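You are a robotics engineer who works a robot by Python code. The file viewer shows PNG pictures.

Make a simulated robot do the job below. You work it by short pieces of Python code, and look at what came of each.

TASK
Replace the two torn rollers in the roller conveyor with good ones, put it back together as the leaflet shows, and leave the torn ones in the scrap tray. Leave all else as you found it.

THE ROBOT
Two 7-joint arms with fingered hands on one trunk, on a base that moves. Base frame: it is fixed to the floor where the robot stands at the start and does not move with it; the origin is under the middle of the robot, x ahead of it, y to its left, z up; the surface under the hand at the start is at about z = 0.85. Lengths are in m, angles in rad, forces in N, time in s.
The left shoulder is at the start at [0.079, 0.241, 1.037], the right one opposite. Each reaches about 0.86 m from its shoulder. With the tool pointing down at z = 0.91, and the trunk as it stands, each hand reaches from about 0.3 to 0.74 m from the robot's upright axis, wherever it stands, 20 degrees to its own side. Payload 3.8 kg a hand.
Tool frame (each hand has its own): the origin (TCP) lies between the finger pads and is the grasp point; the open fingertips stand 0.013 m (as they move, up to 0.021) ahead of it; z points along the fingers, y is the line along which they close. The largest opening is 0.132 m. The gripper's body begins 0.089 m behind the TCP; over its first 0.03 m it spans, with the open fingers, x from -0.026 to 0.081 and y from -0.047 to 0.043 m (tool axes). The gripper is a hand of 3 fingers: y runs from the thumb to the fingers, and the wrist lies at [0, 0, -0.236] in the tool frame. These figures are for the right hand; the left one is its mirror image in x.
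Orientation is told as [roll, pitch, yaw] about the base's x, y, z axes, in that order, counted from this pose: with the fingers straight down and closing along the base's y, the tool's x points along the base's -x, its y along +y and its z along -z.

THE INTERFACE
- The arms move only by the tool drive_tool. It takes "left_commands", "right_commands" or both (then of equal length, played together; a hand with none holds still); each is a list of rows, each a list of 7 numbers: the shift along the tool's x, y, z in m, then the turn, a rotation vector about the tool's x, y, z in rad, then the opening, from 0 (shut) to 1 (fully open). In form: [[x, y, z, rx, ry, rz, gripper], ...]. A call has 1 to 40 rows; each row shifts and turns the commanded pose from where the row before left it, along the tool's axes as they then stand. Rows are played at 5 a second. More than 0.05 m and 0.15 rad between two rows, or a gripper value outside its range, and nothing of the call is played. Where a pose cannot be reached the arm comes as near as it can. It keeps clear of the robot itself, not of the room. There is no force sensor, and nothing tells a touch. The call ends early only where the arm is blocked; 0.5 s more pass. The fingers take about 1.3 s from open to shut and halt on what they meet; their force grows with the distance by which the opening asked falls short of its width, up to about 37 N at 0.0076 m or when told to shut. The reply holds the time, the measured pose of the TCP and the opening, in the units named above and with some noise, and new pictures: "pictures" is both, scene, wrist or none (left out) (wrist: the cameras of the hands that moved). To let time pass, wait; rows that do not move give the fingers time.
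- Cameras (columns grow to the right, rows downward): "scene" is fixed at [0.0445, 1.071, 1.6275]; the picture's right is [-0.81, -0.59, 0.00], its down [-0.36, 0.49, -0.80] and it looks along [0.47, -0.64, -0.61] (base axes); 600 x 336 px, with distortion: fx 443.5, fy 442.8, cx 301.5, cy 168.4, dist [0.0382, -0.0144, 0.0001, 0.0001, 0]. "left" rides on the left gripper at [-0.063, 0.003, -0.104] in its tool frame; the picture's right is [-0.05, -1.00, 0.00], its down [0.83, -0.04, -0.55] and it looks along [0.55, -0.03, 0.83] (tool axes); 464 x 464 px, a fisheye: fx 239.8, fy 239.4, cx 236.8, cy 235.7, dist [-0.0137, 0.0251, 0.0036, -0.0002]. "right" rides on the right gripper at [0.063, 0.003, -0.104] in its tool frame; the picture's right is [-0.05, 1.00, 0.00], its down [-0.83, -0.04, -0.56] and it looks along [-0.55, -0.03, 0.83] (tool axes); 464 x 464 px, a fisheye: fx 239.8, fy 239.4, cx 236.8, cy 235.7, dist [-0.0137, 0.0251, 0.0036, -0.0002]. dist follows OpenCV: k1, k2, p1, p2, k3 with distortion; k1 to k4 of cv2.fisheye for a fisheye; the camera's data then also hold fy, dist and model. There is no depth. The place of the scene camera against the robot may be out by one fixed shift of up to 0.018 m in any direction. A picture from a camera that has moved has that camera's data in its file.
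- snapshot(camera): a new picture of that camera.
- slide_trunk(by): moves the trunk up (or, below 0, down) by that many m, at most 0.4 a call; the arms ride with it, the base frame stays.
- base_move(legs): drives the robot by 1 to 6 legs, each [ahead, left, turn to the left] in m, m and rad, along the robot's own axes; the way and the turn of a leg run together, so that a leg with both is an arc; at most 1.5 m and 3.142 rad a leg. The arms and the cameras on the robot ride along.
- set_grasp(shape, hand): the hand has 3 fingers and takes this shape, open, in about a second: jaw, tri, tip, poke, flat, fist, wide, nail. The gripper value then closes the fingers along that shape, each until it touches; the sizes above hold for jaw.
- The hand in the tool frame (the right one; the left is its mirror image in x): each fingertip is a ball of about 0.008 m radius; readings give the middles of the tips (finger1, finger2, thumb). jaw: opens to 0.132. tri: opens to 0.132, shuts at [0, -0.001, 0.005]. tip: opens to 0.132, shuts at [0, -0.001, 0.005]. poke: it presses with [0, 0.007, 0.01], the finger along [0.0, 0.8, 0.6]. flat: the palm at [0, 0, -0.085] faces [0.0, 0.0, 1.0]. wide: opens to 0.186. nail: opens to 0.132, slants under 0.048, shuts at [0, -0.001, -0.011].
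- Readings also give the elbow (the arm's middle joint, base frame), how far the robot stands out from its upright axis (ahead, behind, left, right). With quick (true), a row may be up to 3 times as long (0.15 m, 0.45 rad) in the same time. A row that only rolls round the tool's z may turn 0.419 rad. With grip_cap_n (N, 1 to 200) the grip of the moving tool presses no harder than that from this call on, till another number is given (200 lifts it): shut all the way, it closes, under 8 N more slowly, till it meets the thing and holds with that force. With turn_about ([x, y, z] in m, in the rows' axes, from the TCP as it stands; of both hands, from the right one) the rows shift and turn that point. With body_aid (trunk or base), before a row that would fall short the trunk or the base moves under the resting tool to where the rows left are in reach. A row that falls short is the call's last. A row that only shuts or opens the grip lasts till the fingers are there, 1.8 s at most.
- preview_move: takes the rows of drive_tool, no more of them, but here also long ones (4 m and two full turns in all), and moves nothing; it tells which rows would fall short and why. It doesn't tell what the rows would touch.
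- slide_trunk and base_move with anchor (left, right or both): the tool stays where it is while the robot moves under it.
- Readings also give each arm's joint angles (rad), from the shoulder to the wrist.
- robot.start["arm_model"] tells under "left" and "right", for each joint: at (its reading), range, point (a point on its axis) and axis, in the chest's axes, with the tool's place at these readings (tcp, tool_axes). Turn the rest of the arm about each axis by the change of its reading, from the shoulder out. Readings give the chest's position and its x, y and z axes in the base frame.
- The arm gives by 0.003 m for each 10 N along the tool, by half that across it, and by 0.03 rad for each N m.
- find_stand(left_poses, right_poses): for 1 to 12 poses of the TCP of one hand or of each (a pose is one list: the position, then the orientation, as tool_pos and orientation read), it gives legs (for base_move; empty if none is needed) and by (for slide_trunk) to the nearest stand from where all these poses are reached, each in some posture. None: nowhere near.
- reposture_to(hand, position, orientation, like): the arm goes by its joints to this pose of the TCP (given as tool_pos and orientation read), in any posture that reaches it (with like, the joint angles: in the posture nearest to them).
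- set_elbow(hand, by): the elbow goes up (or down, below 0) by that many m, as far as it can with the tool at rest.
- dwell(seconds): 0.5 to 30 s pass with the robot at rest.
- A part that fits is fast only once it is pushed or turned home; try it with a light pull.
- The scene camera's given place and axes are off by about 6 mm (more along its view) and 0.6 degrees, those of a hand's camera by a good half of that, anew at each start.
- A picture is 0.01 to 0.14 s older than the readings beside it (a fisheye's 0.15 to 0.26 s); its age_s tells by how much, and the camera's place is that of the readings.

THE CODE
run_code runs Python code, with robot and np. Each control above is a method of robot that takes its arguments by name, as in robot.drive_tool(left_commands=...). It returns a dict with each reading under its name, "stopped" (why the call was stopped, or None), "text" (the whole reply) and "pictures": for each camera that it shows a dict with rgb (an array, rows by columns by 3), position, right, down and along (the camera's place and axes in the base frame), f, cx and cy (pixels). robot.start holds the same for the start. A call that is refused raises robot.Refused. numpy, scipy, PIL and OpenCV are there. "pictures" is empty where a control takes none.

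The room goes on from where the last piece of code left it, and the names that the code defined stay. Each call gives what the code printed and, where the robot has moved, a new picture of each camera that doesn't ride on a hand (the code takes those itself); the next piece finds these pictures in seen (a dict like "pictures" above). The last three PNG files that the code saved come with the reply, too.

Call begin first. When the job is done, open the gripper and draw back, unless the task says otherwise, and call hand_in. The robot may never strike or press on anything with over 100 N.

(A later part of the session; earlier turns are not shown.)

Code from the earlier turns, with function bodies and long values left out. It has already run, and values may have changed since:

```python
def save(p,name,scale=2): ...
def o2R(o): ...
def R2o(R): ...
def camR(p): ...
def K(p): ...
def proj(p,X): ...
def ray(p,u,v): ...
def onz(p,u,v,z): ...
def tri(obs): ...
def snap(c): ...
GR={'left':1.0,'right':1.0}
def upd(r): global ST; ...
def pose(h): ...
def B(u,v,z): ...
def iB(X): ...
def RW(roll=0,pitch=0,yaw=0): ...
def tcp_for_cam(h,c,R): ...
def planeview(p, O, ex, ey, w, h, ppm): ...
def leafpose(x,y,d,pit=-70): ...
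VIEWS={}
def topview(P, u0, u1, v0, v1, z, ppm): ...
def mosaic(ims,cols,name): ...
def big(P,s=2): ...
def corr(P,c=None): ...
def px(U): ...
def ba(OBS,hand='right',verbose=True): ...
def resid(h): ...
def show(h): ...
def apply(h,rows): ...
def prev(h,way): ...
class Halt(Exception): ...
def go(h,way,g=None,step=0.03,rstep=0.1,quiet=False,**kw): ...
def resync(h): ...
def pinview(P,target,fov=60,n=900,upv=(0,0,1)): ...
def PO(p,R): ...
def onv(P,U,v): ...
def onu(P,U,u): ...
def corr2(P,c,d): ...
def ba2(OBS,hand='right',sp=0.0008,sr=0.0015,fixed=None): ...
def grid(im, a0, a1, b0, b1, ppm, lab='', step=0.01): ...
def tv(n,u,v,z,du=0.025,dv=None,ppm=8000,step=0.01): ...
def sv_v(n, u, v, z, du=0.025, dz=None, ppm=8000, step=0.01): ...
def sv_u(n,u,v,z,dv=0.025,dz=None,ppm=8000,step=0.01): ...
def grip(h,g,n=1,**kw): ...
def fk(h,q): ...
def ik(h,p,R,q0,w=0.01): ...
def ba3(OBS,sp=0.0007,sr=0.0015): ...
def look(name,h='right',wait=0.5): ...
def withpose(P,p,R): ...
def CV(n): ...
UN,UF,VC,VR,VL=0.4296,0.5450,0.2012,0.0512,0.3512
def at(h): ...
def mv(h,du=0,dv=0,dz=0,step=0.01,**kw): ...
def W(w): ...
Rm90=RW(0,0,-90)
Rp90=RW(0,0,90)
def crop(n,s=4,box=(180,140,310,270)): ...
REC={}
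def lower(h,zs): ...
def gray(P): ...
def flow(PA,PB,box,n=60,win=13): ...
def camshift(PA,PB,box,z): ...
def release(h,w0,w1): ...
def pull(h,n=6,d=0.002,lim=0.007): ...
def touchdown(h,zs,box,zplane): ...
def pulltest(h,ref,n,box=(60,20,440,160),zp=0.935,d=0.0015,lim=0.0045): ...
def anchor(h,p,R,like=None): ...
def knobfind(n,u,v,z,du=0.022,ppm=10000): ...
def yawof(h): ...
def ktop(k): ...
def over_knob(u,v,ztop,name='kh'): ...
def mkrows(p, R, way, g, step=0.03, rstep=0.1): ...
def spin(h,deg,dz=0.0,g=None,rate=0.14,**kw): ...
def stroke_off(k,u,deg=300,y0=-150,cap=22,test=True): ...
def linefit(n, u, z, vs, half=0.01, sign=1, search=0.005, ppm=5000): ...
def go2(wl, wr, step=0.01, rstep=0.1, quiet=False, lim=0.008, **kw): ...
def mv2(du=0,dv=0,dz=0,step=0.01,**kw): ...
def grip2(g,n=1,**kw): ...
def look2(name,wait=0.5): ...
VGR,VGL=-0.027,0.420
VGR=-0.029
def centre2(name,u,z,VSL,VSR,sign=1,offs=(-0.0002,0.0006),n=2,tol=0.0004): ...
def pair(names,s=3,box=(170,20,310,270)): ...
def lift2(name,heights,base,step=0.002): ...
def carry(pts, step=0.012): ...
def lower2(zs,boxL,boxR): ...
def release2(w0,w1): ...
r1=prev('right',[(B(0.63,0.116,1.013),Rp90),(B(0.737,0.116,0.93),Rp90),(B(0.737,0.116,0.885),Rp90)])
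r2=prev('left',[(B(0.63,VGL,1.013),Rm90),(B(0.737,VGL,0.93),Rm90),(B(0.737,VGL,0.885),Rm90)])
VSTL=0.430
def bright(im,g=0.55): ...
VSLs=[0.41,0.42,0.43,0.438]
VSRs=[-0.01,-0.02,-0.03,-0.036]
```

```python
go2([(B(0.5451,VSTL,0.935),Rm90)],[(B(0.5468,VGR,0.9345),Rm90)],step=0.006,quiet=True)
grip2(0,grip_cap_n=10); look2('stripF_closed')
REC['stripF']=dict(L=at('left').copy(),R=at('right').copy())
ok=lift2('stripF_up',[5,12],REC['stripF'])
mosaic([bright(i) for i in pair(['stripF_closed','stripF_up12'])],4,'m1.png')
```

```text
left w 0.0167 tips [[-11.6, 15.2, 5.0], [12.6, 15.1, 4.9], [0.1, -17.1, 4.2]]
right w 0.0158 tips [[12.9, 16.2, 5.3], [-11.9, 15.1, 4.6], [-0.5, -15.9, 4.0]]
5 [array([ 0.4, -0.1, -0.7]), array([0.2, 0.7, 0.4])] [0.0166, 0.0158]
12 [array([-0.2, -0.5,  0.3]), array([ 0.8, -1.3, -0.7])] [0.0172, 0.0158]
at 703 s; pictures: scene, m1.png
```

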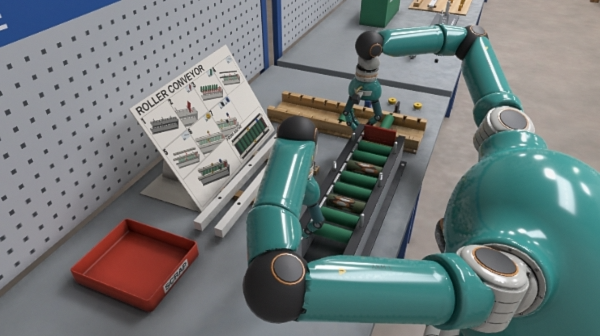

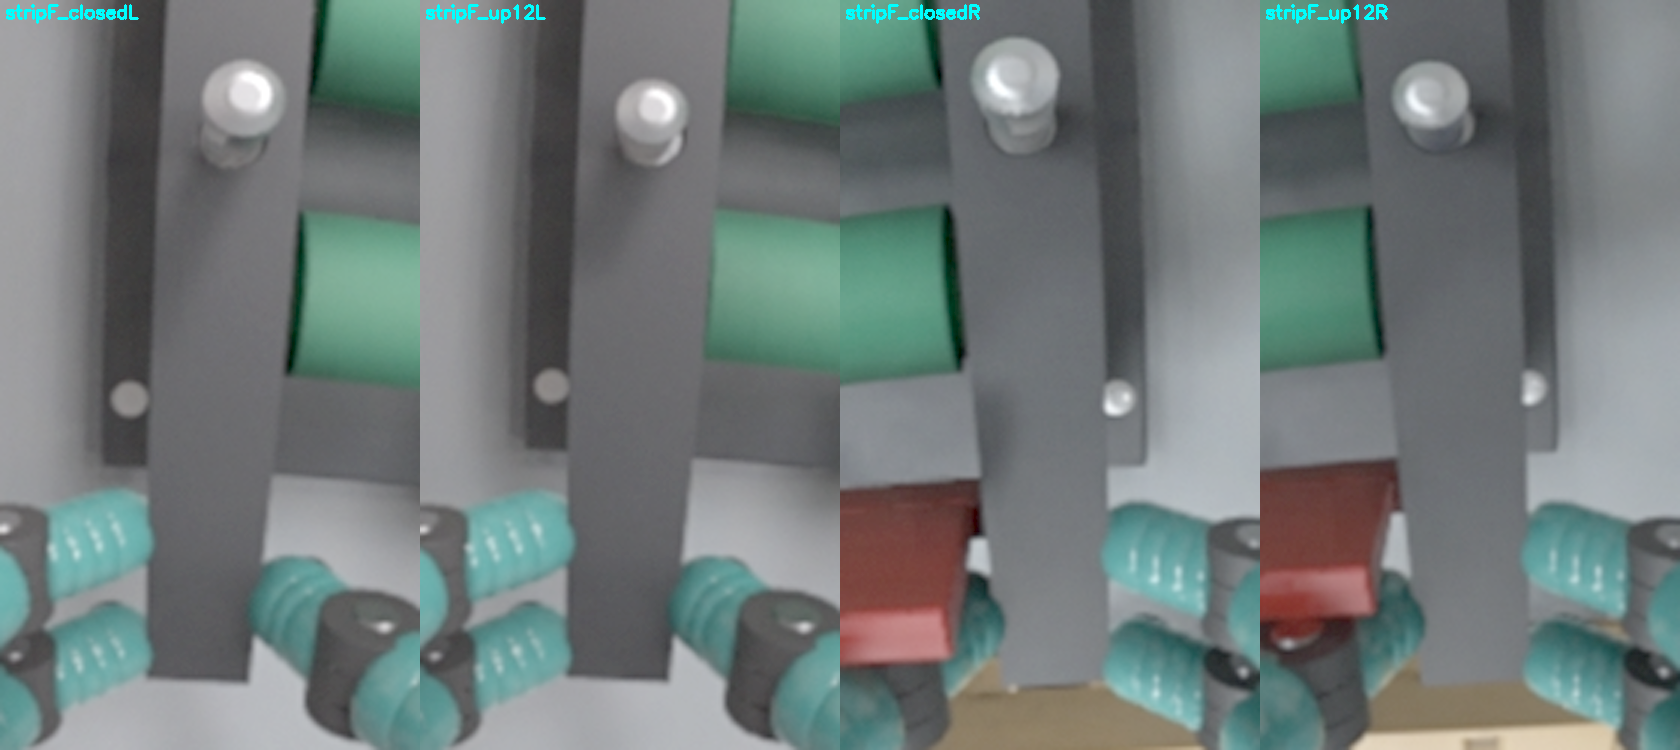

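```python
ok=lift2('stripF_up',[20,28,36,44,50,56],REC['stripF'])
assert ok
mosaic([bright(crop('stripF_up%d%s'%(d,h),5,(200,25,280,105))) for h in 'LR' for d in [36,44,50,56]],4,'m1.png')
mv2(dz=0.012,step=0.005,quiet=True)
carry([(0.62,1.003),(0.683,0.94)])
carry([(0.683,0.880)],step=0.006); look2('t',1.0)
mosaic([big(VIEWS['tL']),big(VIEWS['tR'])],2,'m2.png')
```

```text
20 [array([1.5, 1. , 0.5]), array([0.5, 0.2, 0.1])] [0.0173, 0.0158]
28 [array([0.2, 0.4, 0.4]), array([ 0.4, -0.5,  0.9])] [0.0173, 0.0158]
36 [array([-0.3, -0.8,  0.2]), array([ 0.5,  0.3, -0.2])] [0.0173, 0.0158]
44 [array([ 0. , -0.3,  0.1]), array([ 1.1,  0.5, -0.3])] [0.0165, 0.0158]
50 [array([-1.1, -0.3, -0.3]), array([1. , 0.2, 0.8])] [0.0165, 0.0158]
56 [array([-0.3,  1.1,  1.1]), array([-0.8,  0.8, -0.5])] [0.0165, 0.0154]
left uvz [0.6822 0.4304 0.9391] res mm [-0.   0.4 -1.1] mrad [ 0.  1. -1.] w 0.016 q [ 2.17  0.96 -1.29  1.4  -1.38  1.71 -2.2 ] t 717.1
right uvz [ 0.6823 -0.0294  0.9393] res mm [-1.6 -0.4 -0.4] mrad [4. 2. 3.] w 0.0155 q [ 2.19  1.35 -1.48  1.4   1.83 -1.65  0.54] t 717.1
left uvz [0.6836 0.4295 0.8798] res mm [ 1.4 -0.5 -0.4] mrad [ 2. -1. -0.] w 0.016 q [ 2.07  0.96 -1.32  1.45 -1.44  1.61 -2.18] t 719.5
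right uvz [ 0.6846 -0.0287  0.8801] res mm [0.7 0.3 0.4] mrad [4. 0. 3.] w 0.0155 q [ 2.09  1.35 -1.51  1.45  1.8  -1.52  0.55] t 719.5
at 720 s; pictures: scene, m1.png, m2.png
```

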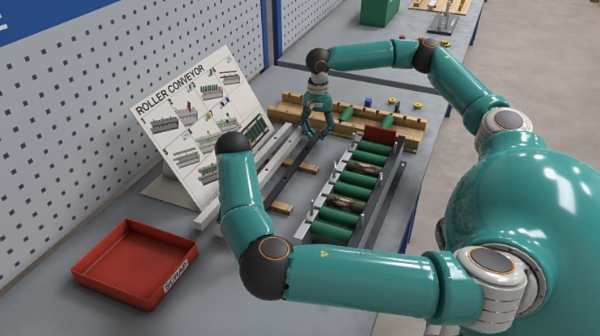

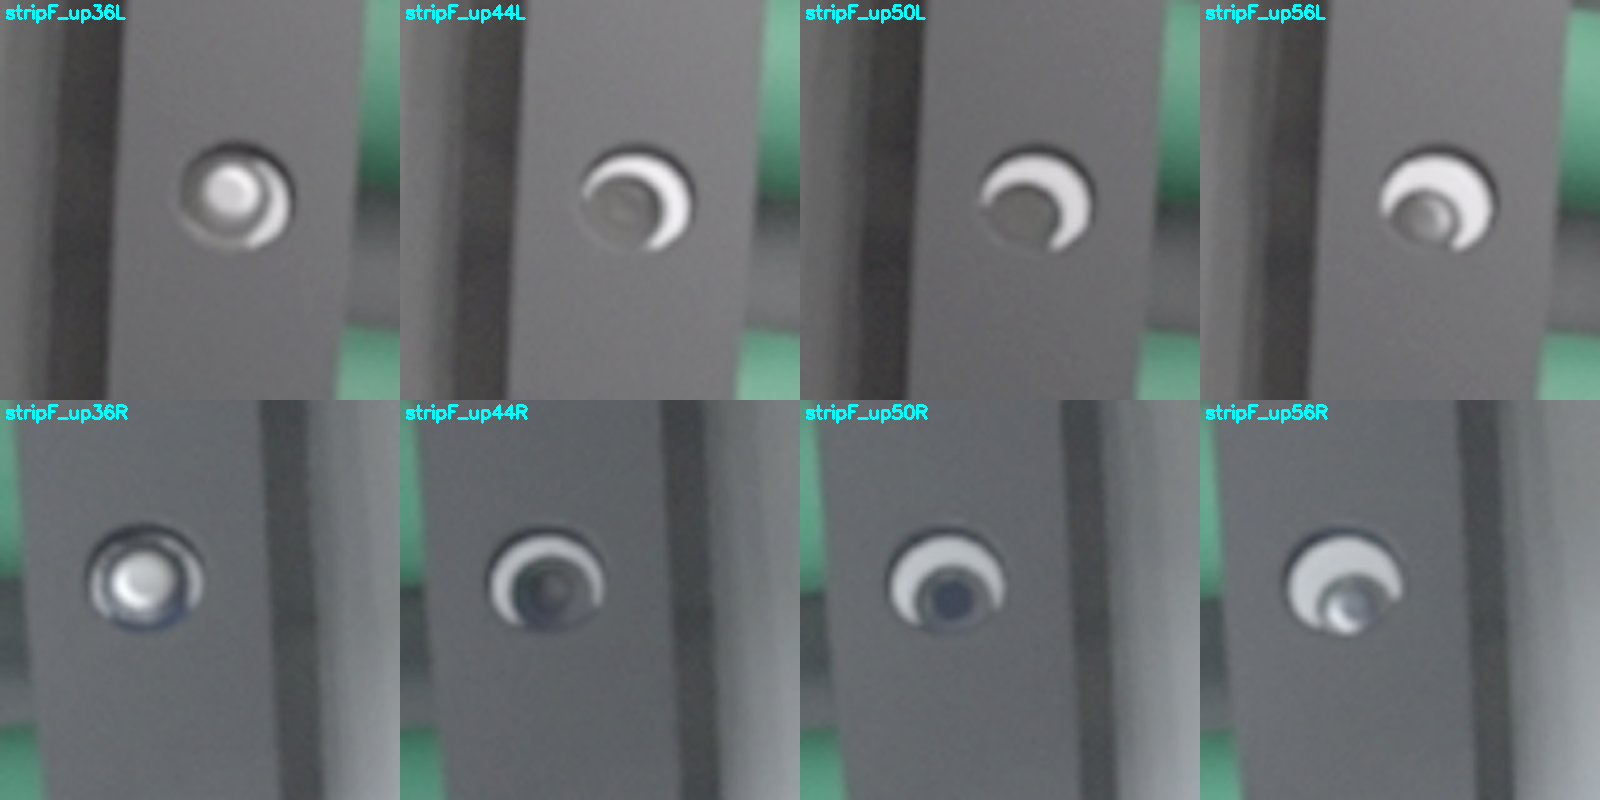

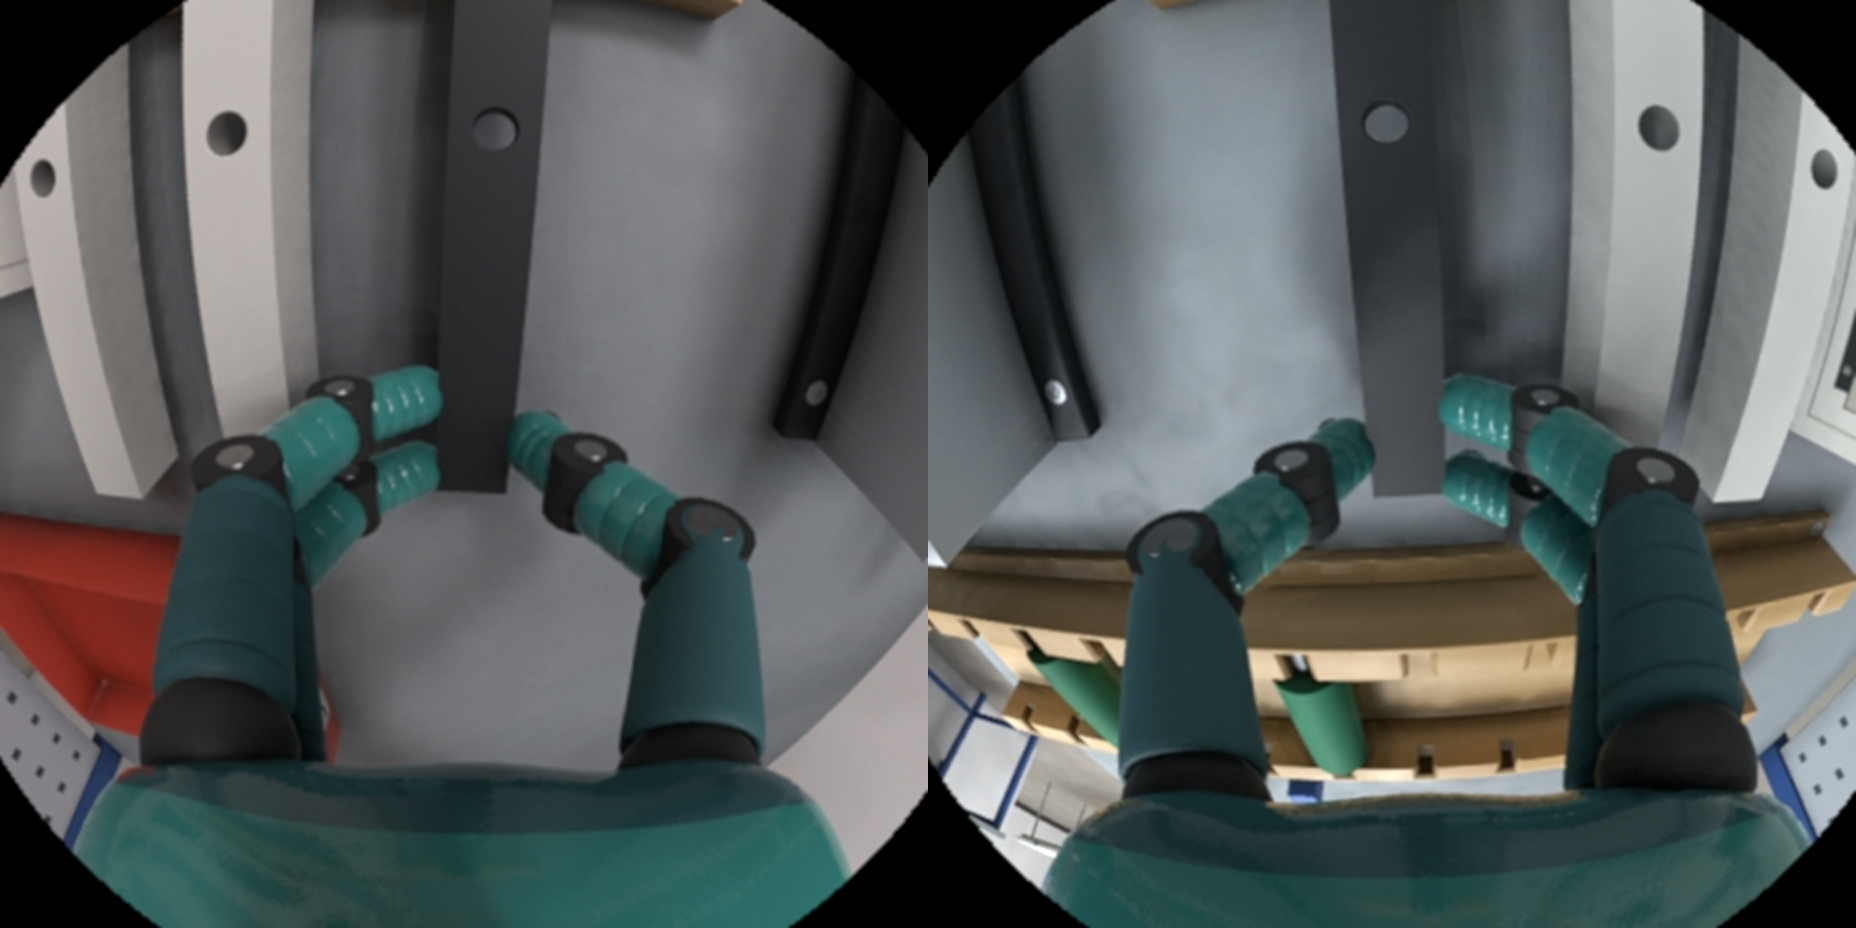

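```python
carry([(0.683,0.8738)],step=0.002); look2('stripF_down')
release2(0.016,0.029); look2('stripF_rel')
REC['stripF']['parkL']=at('left').copy(); REC['stripF']['parkR']=at('right').copy()
mv2(dz=0.04,step=0.008,quiet=True); look2('stripF_left')
mosaic([bright(i) for i in pair(['stripF_down','stripF_rel','stripF_left'],2)],6,'m1.png')
carry([(0.67,0.97),(0.62,1.02)],step=0.03)
GR['left']=GR['right']=W(0.034)
go2([(B(0.53,VSTL,1.025),Rm90),(B(UN,VSTL,1.02),Rm90)],[(B(0.53,VGR,1.025),RW(0,0,0)),(B(UN,VGR,1.02),Rp90)],step=0.03,rstep=0.13)
go2([(B(UN,VSTL,0.965),Rm90)],[(B(UN,VGR-0.001,0.965),Rp90)]); look2('h',1.0)
mosaic([big(VIEWS['hL']),big(VIEWS['hR'])],2,'m2.png')
mosaic([bright(tv('hL*',UN,0.39,0.934,0.03,0.08,ppm=8000)),bright(tv('hR*',UN,0.01,0.934,0.03,0.08,ppm=8000))],1,'m3.png')
xl=linefit('hL*',UN,0.934,VSLs,sign=-1); xr=linefit('hR*',UN,0.934,[-0.026,-0.03,-0.036],sign=-1)
```

```text
left uvz [0.6829 0.4296 0.8752] res mm [ 0.7 -0.4  1.2] mrad [-0. -1. -0.] w 0.016 q [ 2.06  0.96 -1.32  1.46 -1.45  1.61 -2.18] t 721.6
right uvz [ 0.6837 -0.0285  0.8755] res mm [-0.2  0.5  1.9] mrad [ 2. -3.  3.] w 0.0156 q [ 2.08  1.34 -1.51  1.46  1.8  -1.51  0.56] t 721.6
left uvz [0.6194 0.432  1.0192] res mm [ 0.2  2.  -1. ] mrad [-0. -1. -0.] w 0.0289 q [ 2.31  1.07 -1.26  1.58 -1.23  1.82 -2.06] t 728.5
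right uvz [ 0.6215 -0.0294  1.0207] res mm [ 0.6 -0.4  0.9] mrad [ 2. -3.  5.] w 0.0277 q [ 2.35  1.48 -1.44  1.57  1.92 -1.82  0.64] t 728.5
left uvz [0.4294 0.4303 1.0186] res mm [-0.2  0.3 -1.4] mrad [-0. -1. -1.] w 0.0335 q [ 2.4   1.28 -1.12  2.25 -0.93  1.71 -1.55] t 734.2
right uvz [ 0.4289 -0.0277  1.0199] res mm [-0.7  1.2 -0.1] mrad [-1. -3. -0.] w 0.0325 q [ 2.24  1.93 -1.1   2.25  2.18 -1.85 -2.2 ] t 734.2
left uvz [0.4299 0.4297 0.9647] res mm [ 0.3 -0.3 -0.3] mrad [ 2.  1. -1.] w 0.0335 q [ 2.3   1.28 -1.18  2.36 -1.05  1.61 -1.52] t 735.8
right uvz [ 0.4288 -0.03    0.965 ] res mm [-0.8 -0.   0. ] mrad [-0. -1. -3.] w 0.0325 q [ 2.13  1.99 -1.17  2.36  2.08 -1.69 -2.23] t 735.8
hL* u 0.4297 slope 16.6 mrad width [19.  19.6 19.6 19.7] res [ 0.1 -0.1 -0.   0.1]
hR* u 0.4335 slope -45.9 mrad width [21.8 22.  26.2] res [-0.   0.1 -0. ]
at 737 s; pictures: scene, m1.png, m2.png, m3.png
```

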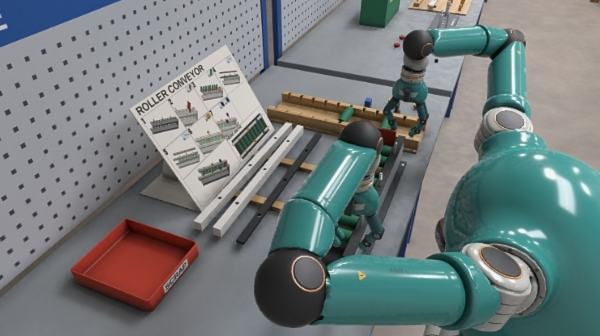

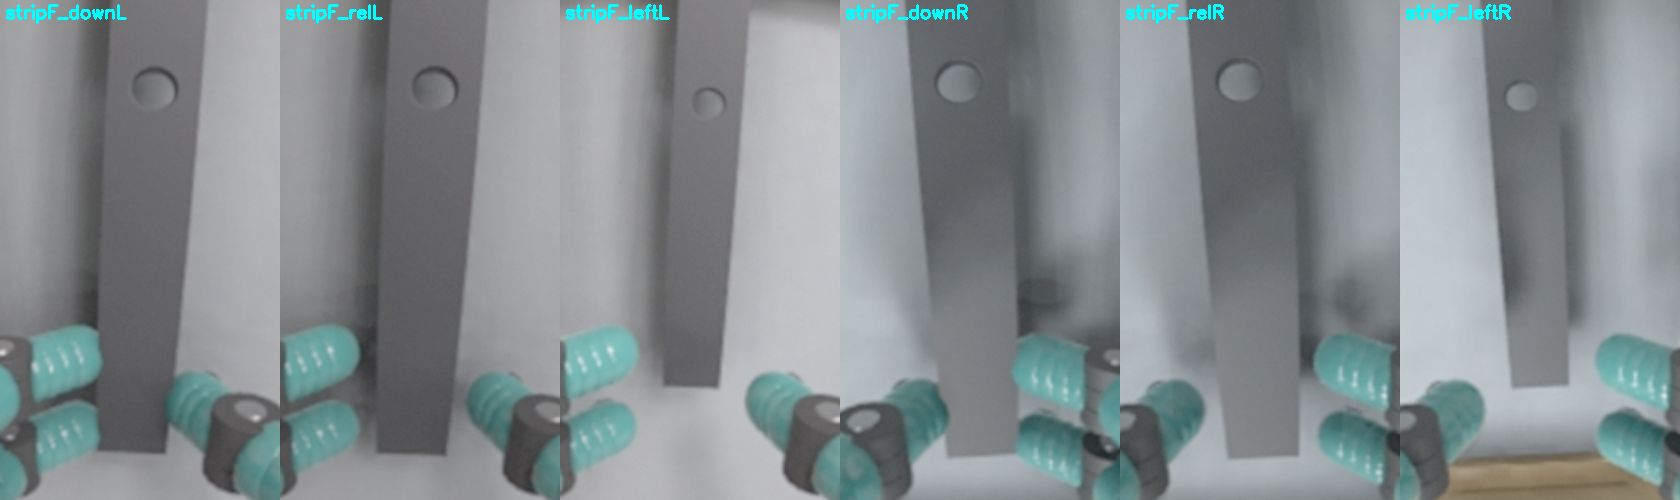

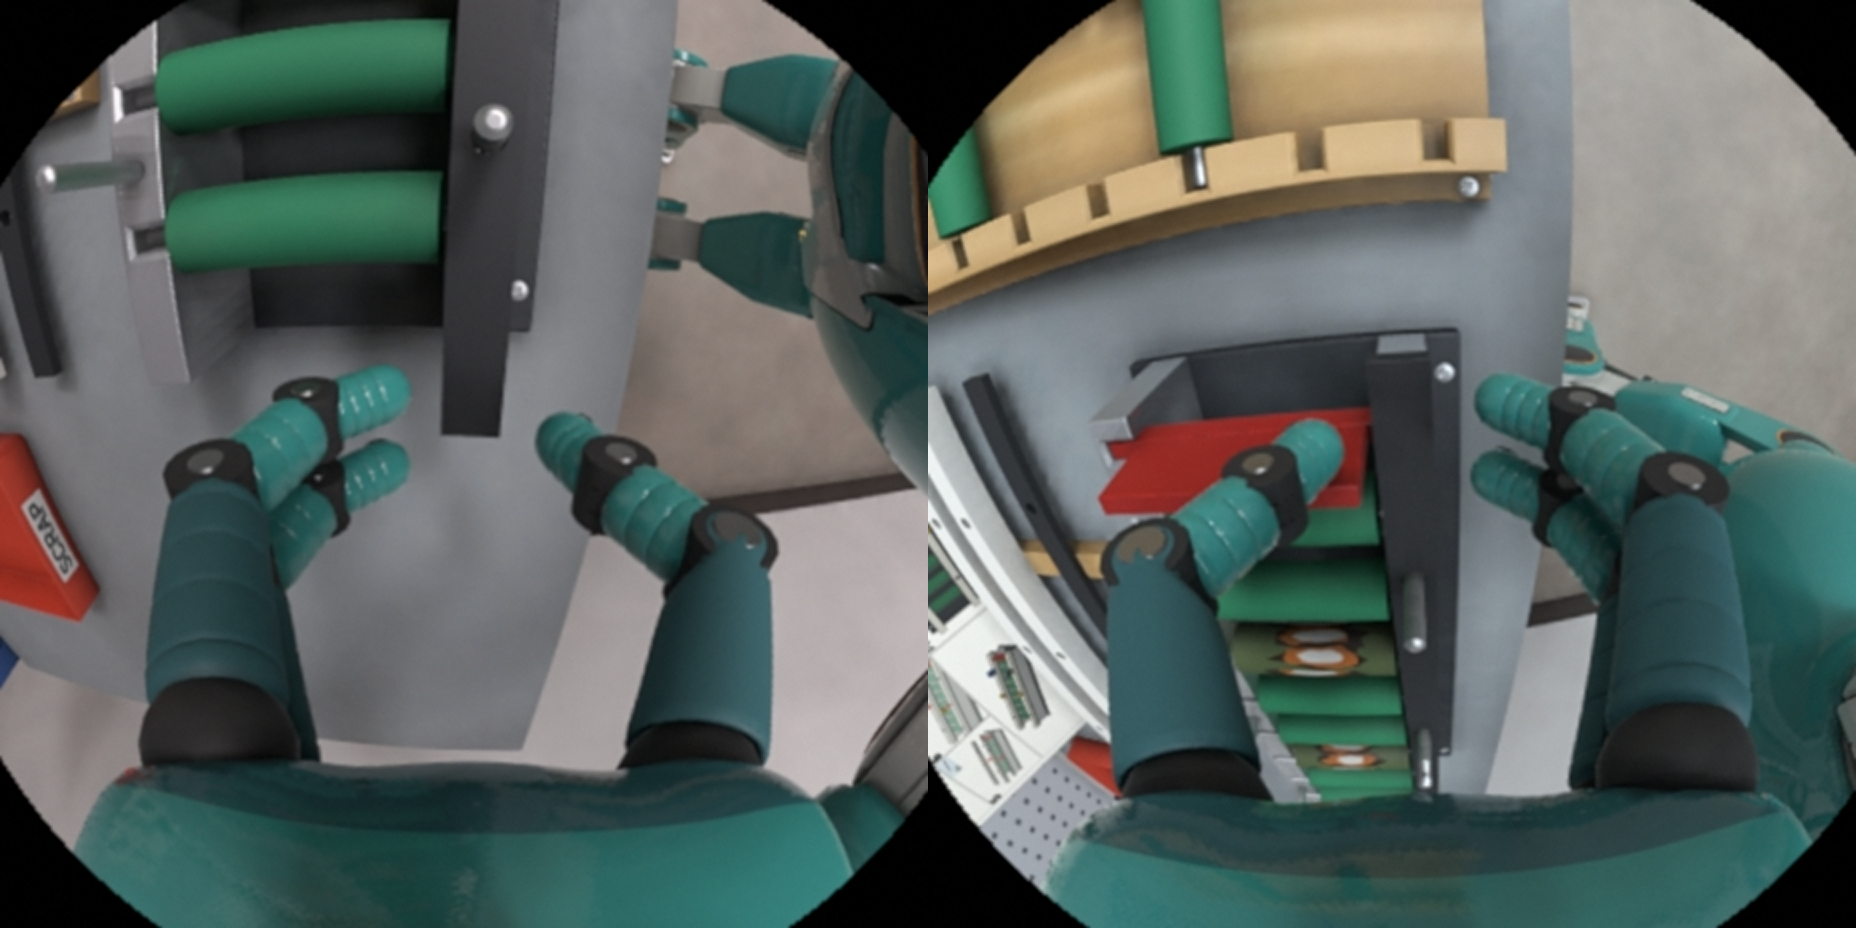

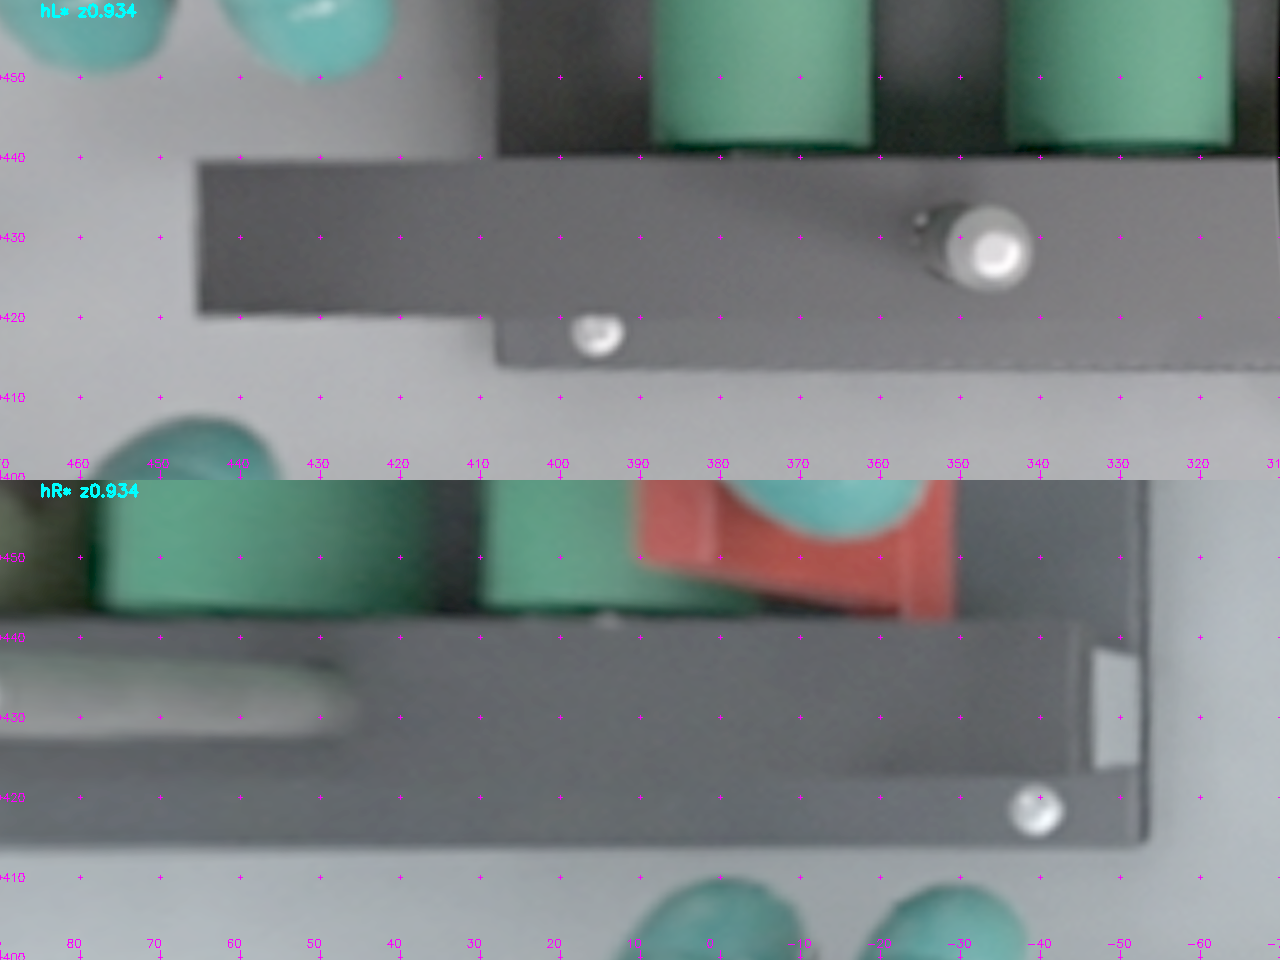

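```python
go2([(B(0.4296,VSTL,0.9355),Rm90)],[(B(0.4317,-0.031,0.9355),Rp90)],step=0.005); look2('stripN_open',0.8)
mosaic([bright(tv('stripN_openL*',UN,0.39,0.934,0.03,0.08,ppm=8000)),bright(tv('stripN_openR*',UN,0.01,0.934,0.03,0.08,ppm=8000))],1,'m3.png')
mosaic([big(VIEWS['stripN_openL']),big(VIEWS['stripN_openR'])],2,'m2.png')
```

```text
left uvz [0.4304 0.4293 0.9348] res mm [ 0.8 -0.7 -0.7] mrad [ 2.  1. -1.] w 0.0335 q [ 2.24  1.27 -1.21  2.4  -1.13  1.57 -1.49] t 738.4
right uvz [ 0.4328 -0.0311  0.9342] res mm [ 1.1 -0.1 -1.3] mrad [-0. -1. -3.] w 0.0325 q [ 2.06  2.   -1.22  2.4   2.01 -1.61 -2.25] t 738.4
at 739 s; pictures: scene, m3.png, m2.png
```

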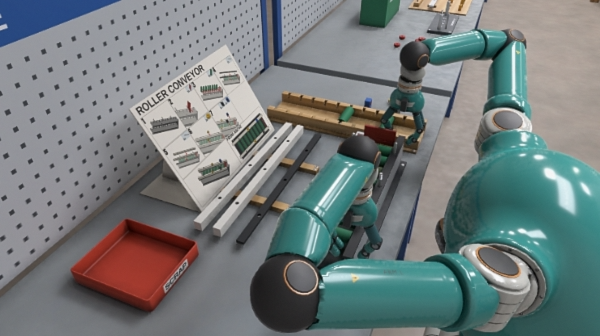

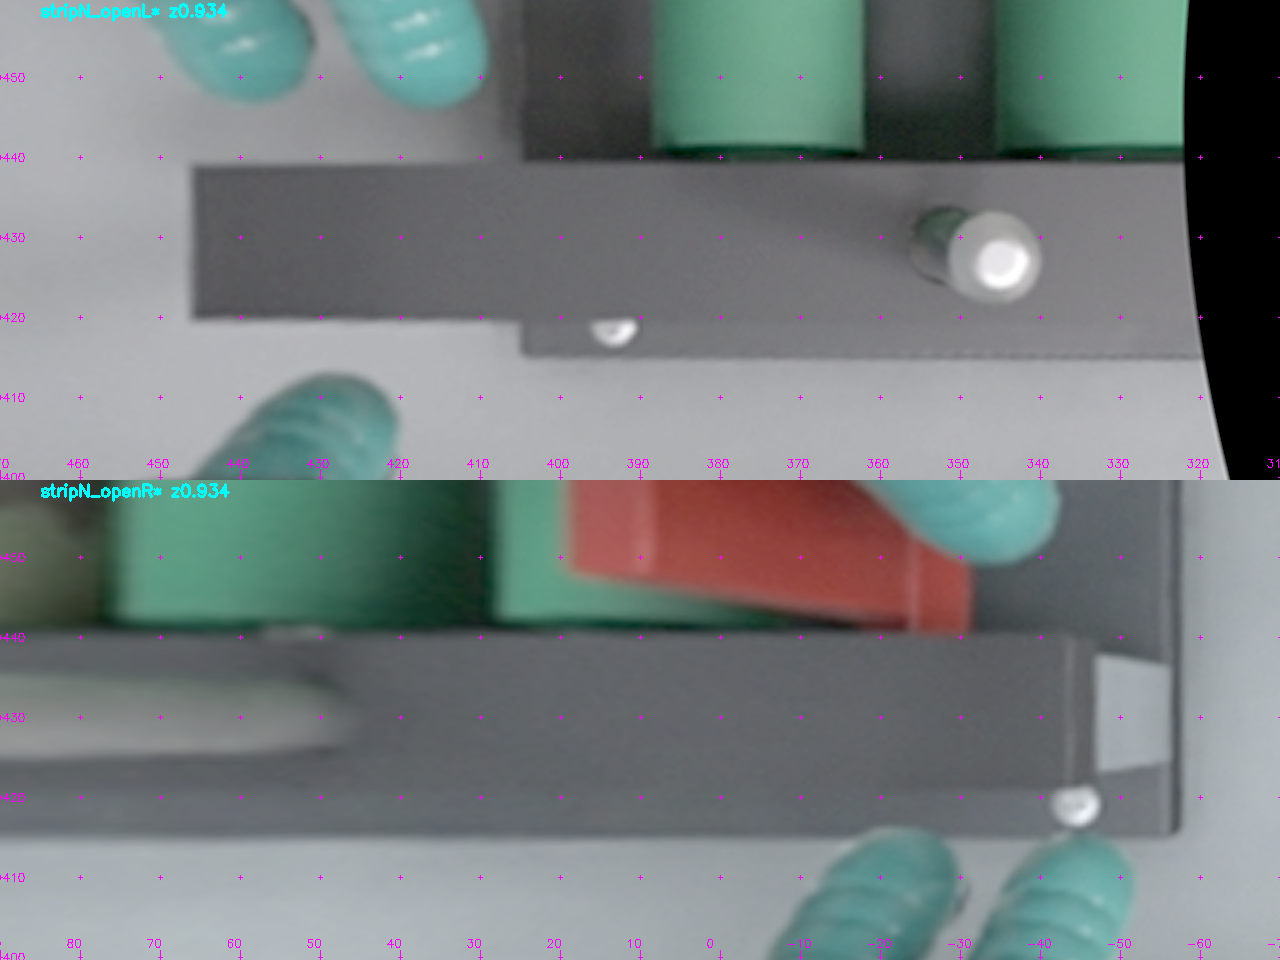

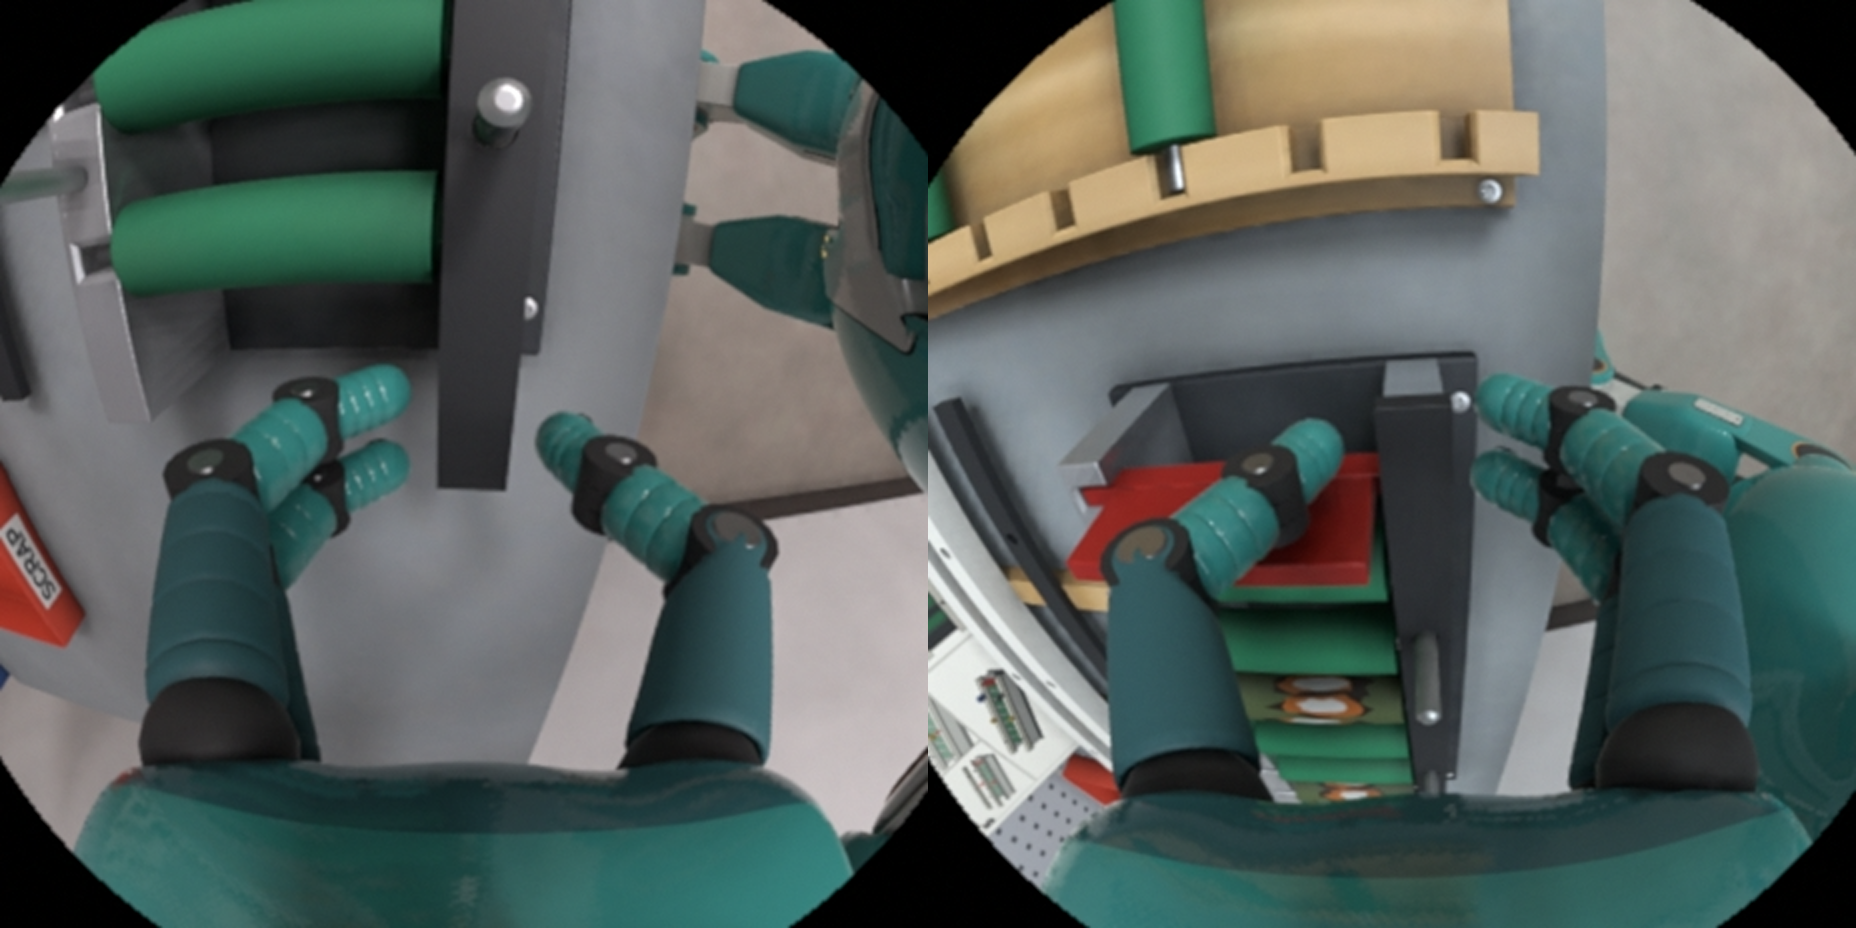

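```python
go2([(B(0.4293,VSTL,0.9353),Rm90)],[(B(0.4305,-0.031,0.9353),Rp90)],step=0.005,quiet=True)
grip2(0,grip_cap_n=10); look2('stripN_closed')
REC['stripN']=dict(L=at('left').copy(),R=at('right').copy())
ok=lift2('stripN_up',[5,12],REC['stripN'])
mosaic([bright(crop(n+'L',3,(170,20,310,270))) for n in ['stripN_closed','stripN_up12']]+[bright(crop(n+'R',3,(170,150,310,400))) for n in ['stripN_closed','stripN_up12']],4,'m1.png')
```

```text
left w 0.0163 tips [[-12.1, 15.1, 4.9], [12.0, 15.3, 5.4], [0.3, -17.5, 4.1]]
right w 0.0157 tips [[12.2, 15.5, 5.0], [-11.6, 16.5, 4.8], [0.4, -14.8, 3.9]]
5 [array([ 0.8,  0.2, -1. ]), array([ 0.6, -0.1,  0.2])] [0.016, 0.0157]
12 [array([-0.2, -1.2, -0. ]), array([0.1, 0.6, 0. ])] [0.016, 0.0157]
at 745 s; pictures: scene, m1.png
```

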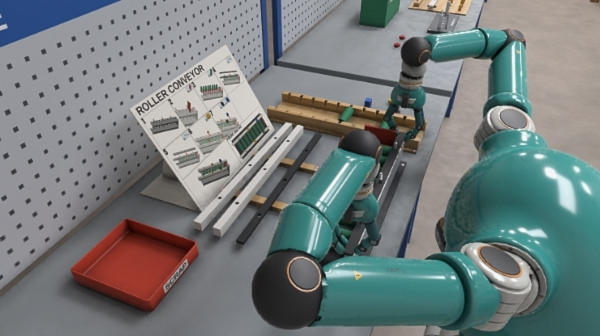

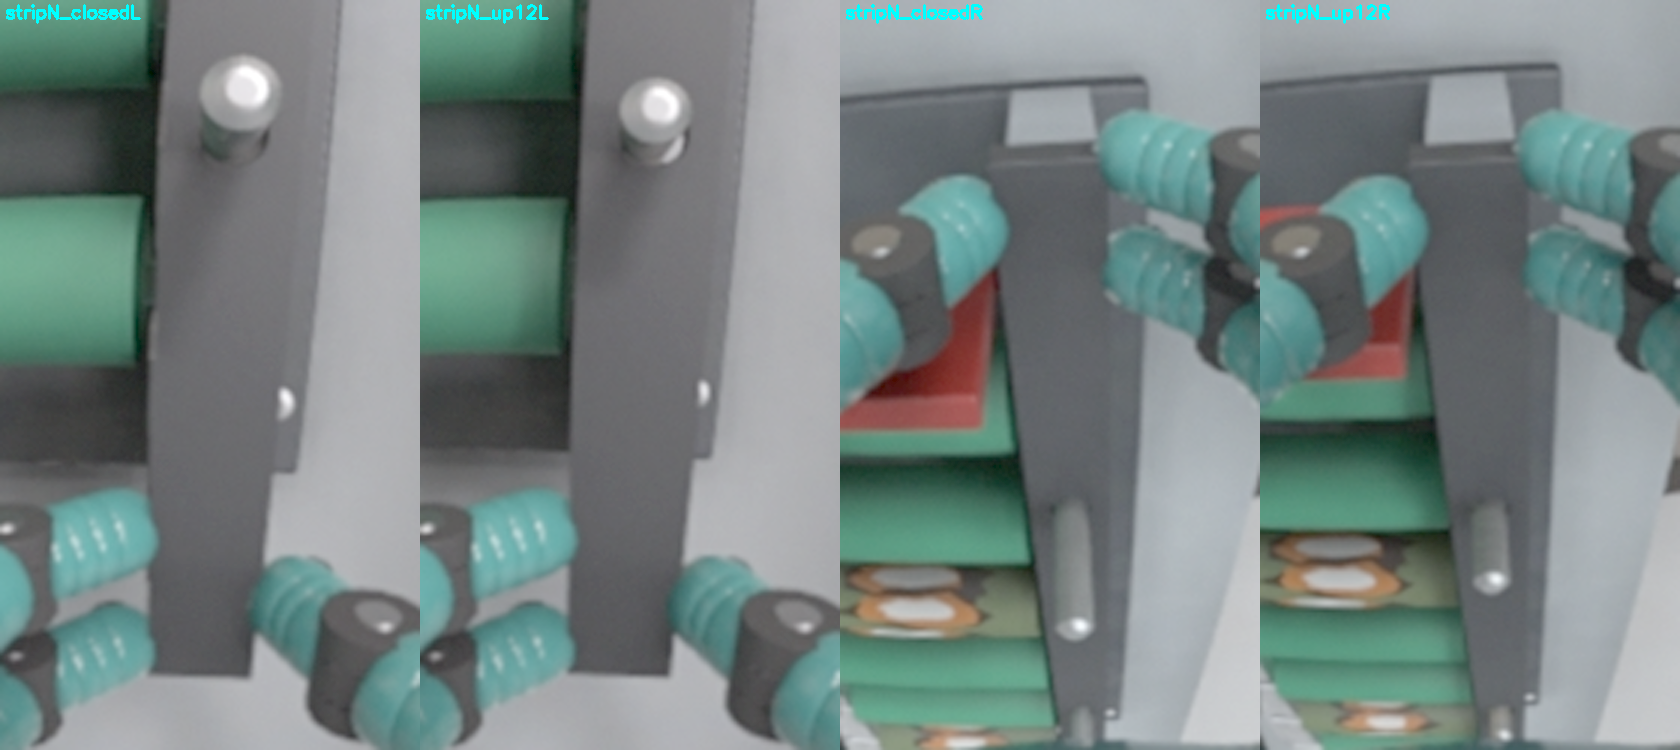

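```python
ok=lift2('stripN_up',[20,28,36,44,50,56],REC['stripN'])
assert ok
mv2(dz=0.014,step=0.005,quiet=True)
r1=prev('right',[(B(0.62,-0.031,1.005),Rp90),(B(0.641,-0.031,0.97),Rp90),(B(0.641,-0.031,0.874),Rp90)])
assert 'every row' in r1['text']
carry([(0.62,1.005),(0.6405,0.96)])
carry([(0.6405,0.880)],step=0.007); look2('t',1.0)
mosaic([big(VIEWS['tL']),big(VIEWS['tR'])],2,'m2.png')
```

```text
20 [array([-0. , -0.7,  0.4]), array([-0.6,  0.6,  0.8])] [0.0159, 0.0157]
28 [array([ 0.4,  0.6, -0. ]), array([ 0.3,  0.9, -0.2])] [0.0151, 0.0157]
36 [array([-0. ,  0.6, -0.1]), array([ 0.6,  0. , -0.3])] [0.015, 0.0157]
44 [array([-0.4, -0. ,  1.3]), array([ 0.5,  0.6, -1.4])] [0.0148, 0.0157]
50 [array([-0.5,  1.2,  1.1]), array([ 0.1,  1. , -0.4])] [0.0157, 0.0157]
56 [array([-0.4,  0.3,  0.3]), array([-0.3, -0.5,  1.2])] [0.0157, 0.0157]
every row is in reach
left uvz [0.6404 0.4303 0.9592] res mm [ 0.5  0.3 -0.8] mrad [ 0.  1. -1.] w 0.0156 q [ 2.21  1.04 -1.28  1.58 -1.31  1.73 -2.09] t 760.8
right uvz [ 0.6415 -0.0299  0.9611] res mm [0.4 1.1 1.1] mrad [ 1. -4. -2.] w 0.0162 q [ 2.14  1.45 -1.33  1.58  1.83 -1.73 -2.5 ] t 760.8
left uvz [0.6391 0.4299 0.8797] res mm [-0.8 -0.1 -0.3] mrad [-0. -1. -1.] w 0.0149 q [ 2.08  1.04 -1.34  1.66 -1.41  1.58 -2.06] t 763.6
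right uvz [ 0.641  -0.0308  0.881 ] res mm [-0.1  0.2  1. ] mrad [-1. -2. -2.] w 0.0162 q [ 1.99  1.46 -1.37  1.66  1.77 -1.55 -2.48] t 763.6
at 765 s; pictures: scene, m2.png
```

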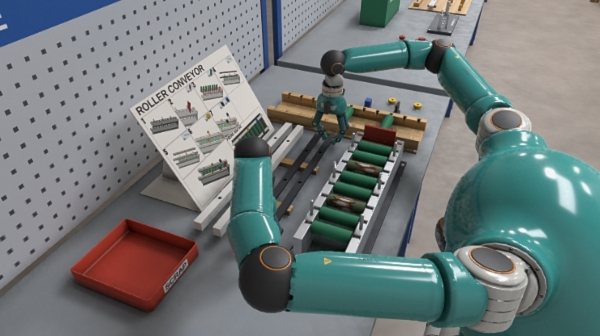

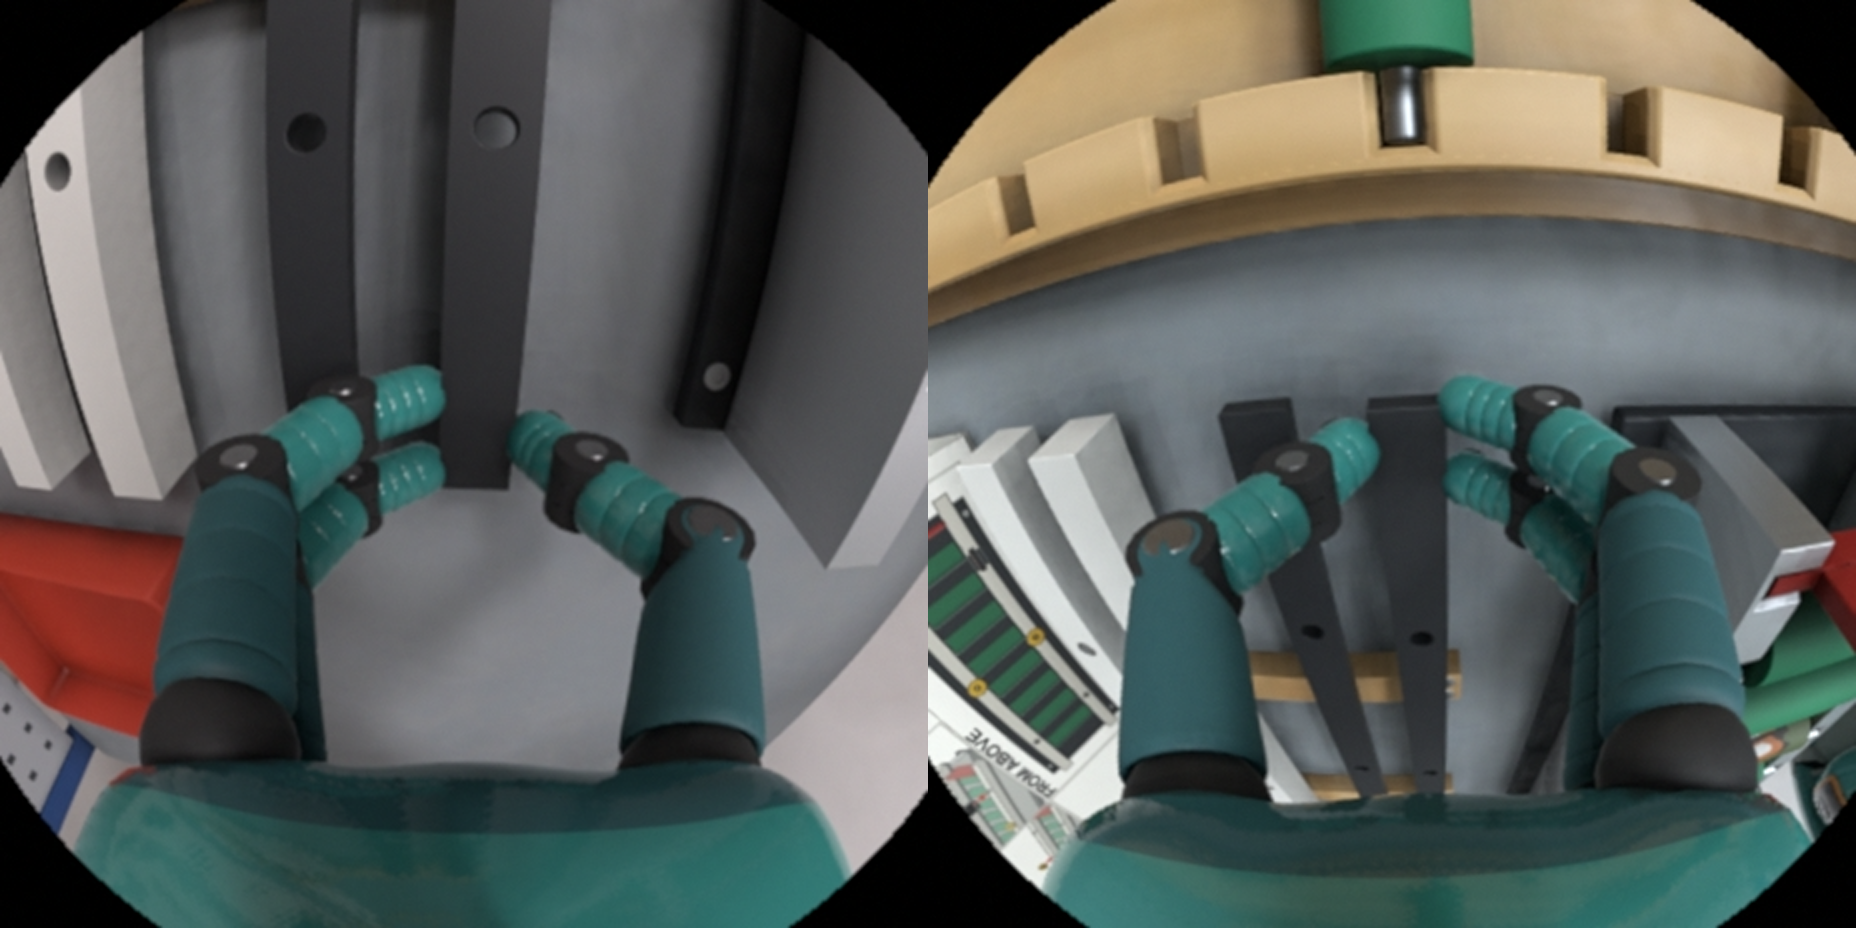

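```python
carry([(0.6405,0.8748)],step=0.002); look2('stripN_down')
release2(0.015,0.028); look2('stripN_rel')
REC['stripN']['parkL']=at('left').copy(); REC['stripN']['parkR']=at('right').copy()
mv2(dz=0.04,step=0.008,quiet=True); look2('stripN_left')
mosaic([bright(crop(n+'L',2,(170,20,310,270))) for n in ['stripN_down','stripN_rel','stripN_left']]+[bright(crop(n+'R',2,(170,150,310,400))) for n in ['stripN_down','stripN_rel','stripN_left']],6,'m1.png')
carry([(0.635,1.02)],step=0.02)
go2([(B(0.56,0.55,1.04),Rm90)],[(B(0.56,0.05,1.03),RW(0,0,0))],step=0.03,rstep=0.13)
go('right',[(B(0.552,0.126,1.01),RW(0,0,0))],g=W(0.05),step=0.03); look('bed1',wait=1)
go('right',[(B(0.552,0.276,1.01),RW(0,0,0))],step=0.03); look('bed2',wait=1)
mosaic([bright(tv('bed1*',0.487,0.126,0.927,0.08,0.085,ppm=6000),0.7),bright(tv('bed2*',0.487,0.276,0.927,0.08,0.085,ppm=6000),0.7)][::-1],2,'m2.png')
save(VIEWS['bed2'],'right.png')
```

```text
left uvz [0.6403 0.4299 0.875 ] res mm [ 0.4 -0.1  0.2] mrad [-0. -1. -1.] w 0.0153 q [ 2.07  1.04 -1.34  1.66 -1.42  1.57 -2.06] t 765.7
right uvz [ 0.641  -0.0316  0.8761] res mm [-0.1 -0.7  1.3] mrad [ 1. -4. -2.] w 0.0162 q [ 1.98  1.46 -1.38  1.66  1.76 -1.53 -2.48] t 765.7
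left uvz [0.6332 0.4294 1.0204] res mm [-1.2 -0.6  0.4] mrad [ 0.  1. -1.] w 0.028 q [ 2.3   1.03 -1.25  1.5  -1.25  1.84 -2.1 ] t 772.1
right uvz [ 0.6359 -0.0303  1.0196] res mm [ 0.3  0.7 -0.4] mrad [ 1. -5. -2.] w 0.0272 q [ 2.24  1.43 -1.3   1.51  1.86 -1.86 -2.52] t 772.1
left uvz [0.5599 0.5505 1.0393] res mm [-0.1  0.5 -0.7] mrad [-0. -1. -1.] w 0.028 q [ 2.29  1.45 -1.19  1.82 -1.14  1.89 -2.17] t 775.1
right uvz [0.5594 0.0505 1.0312] res mm [-0.6  0.6  1.2] mrad [ 1. -3. -4.] w 0.0272 q [ 2.42  1.46 -1.39  1.85  2.03 -1.8  -0.6 ] t 775.1
right uvz [0.5504 0.1255 1.0105] res mm [-1.7 -0.5  0.5] mrad [-3. -3. -2.] w 0.0492 q [ 2.41  1.29 -1.39  1.91  2.04 -1.7  -0.4 ] t 776.1
right uvz [0.5503 0.2772 1.0119] res mm [-1.7  1.2  1.9] mrad [-4.  0. -2.] w 0.0493 q [ 2.49  0.86 -1.4   1.68  2.05 -1.65 -0.19] t 778.5
at 779 s; pictures: scene, m1.png, right.png
```

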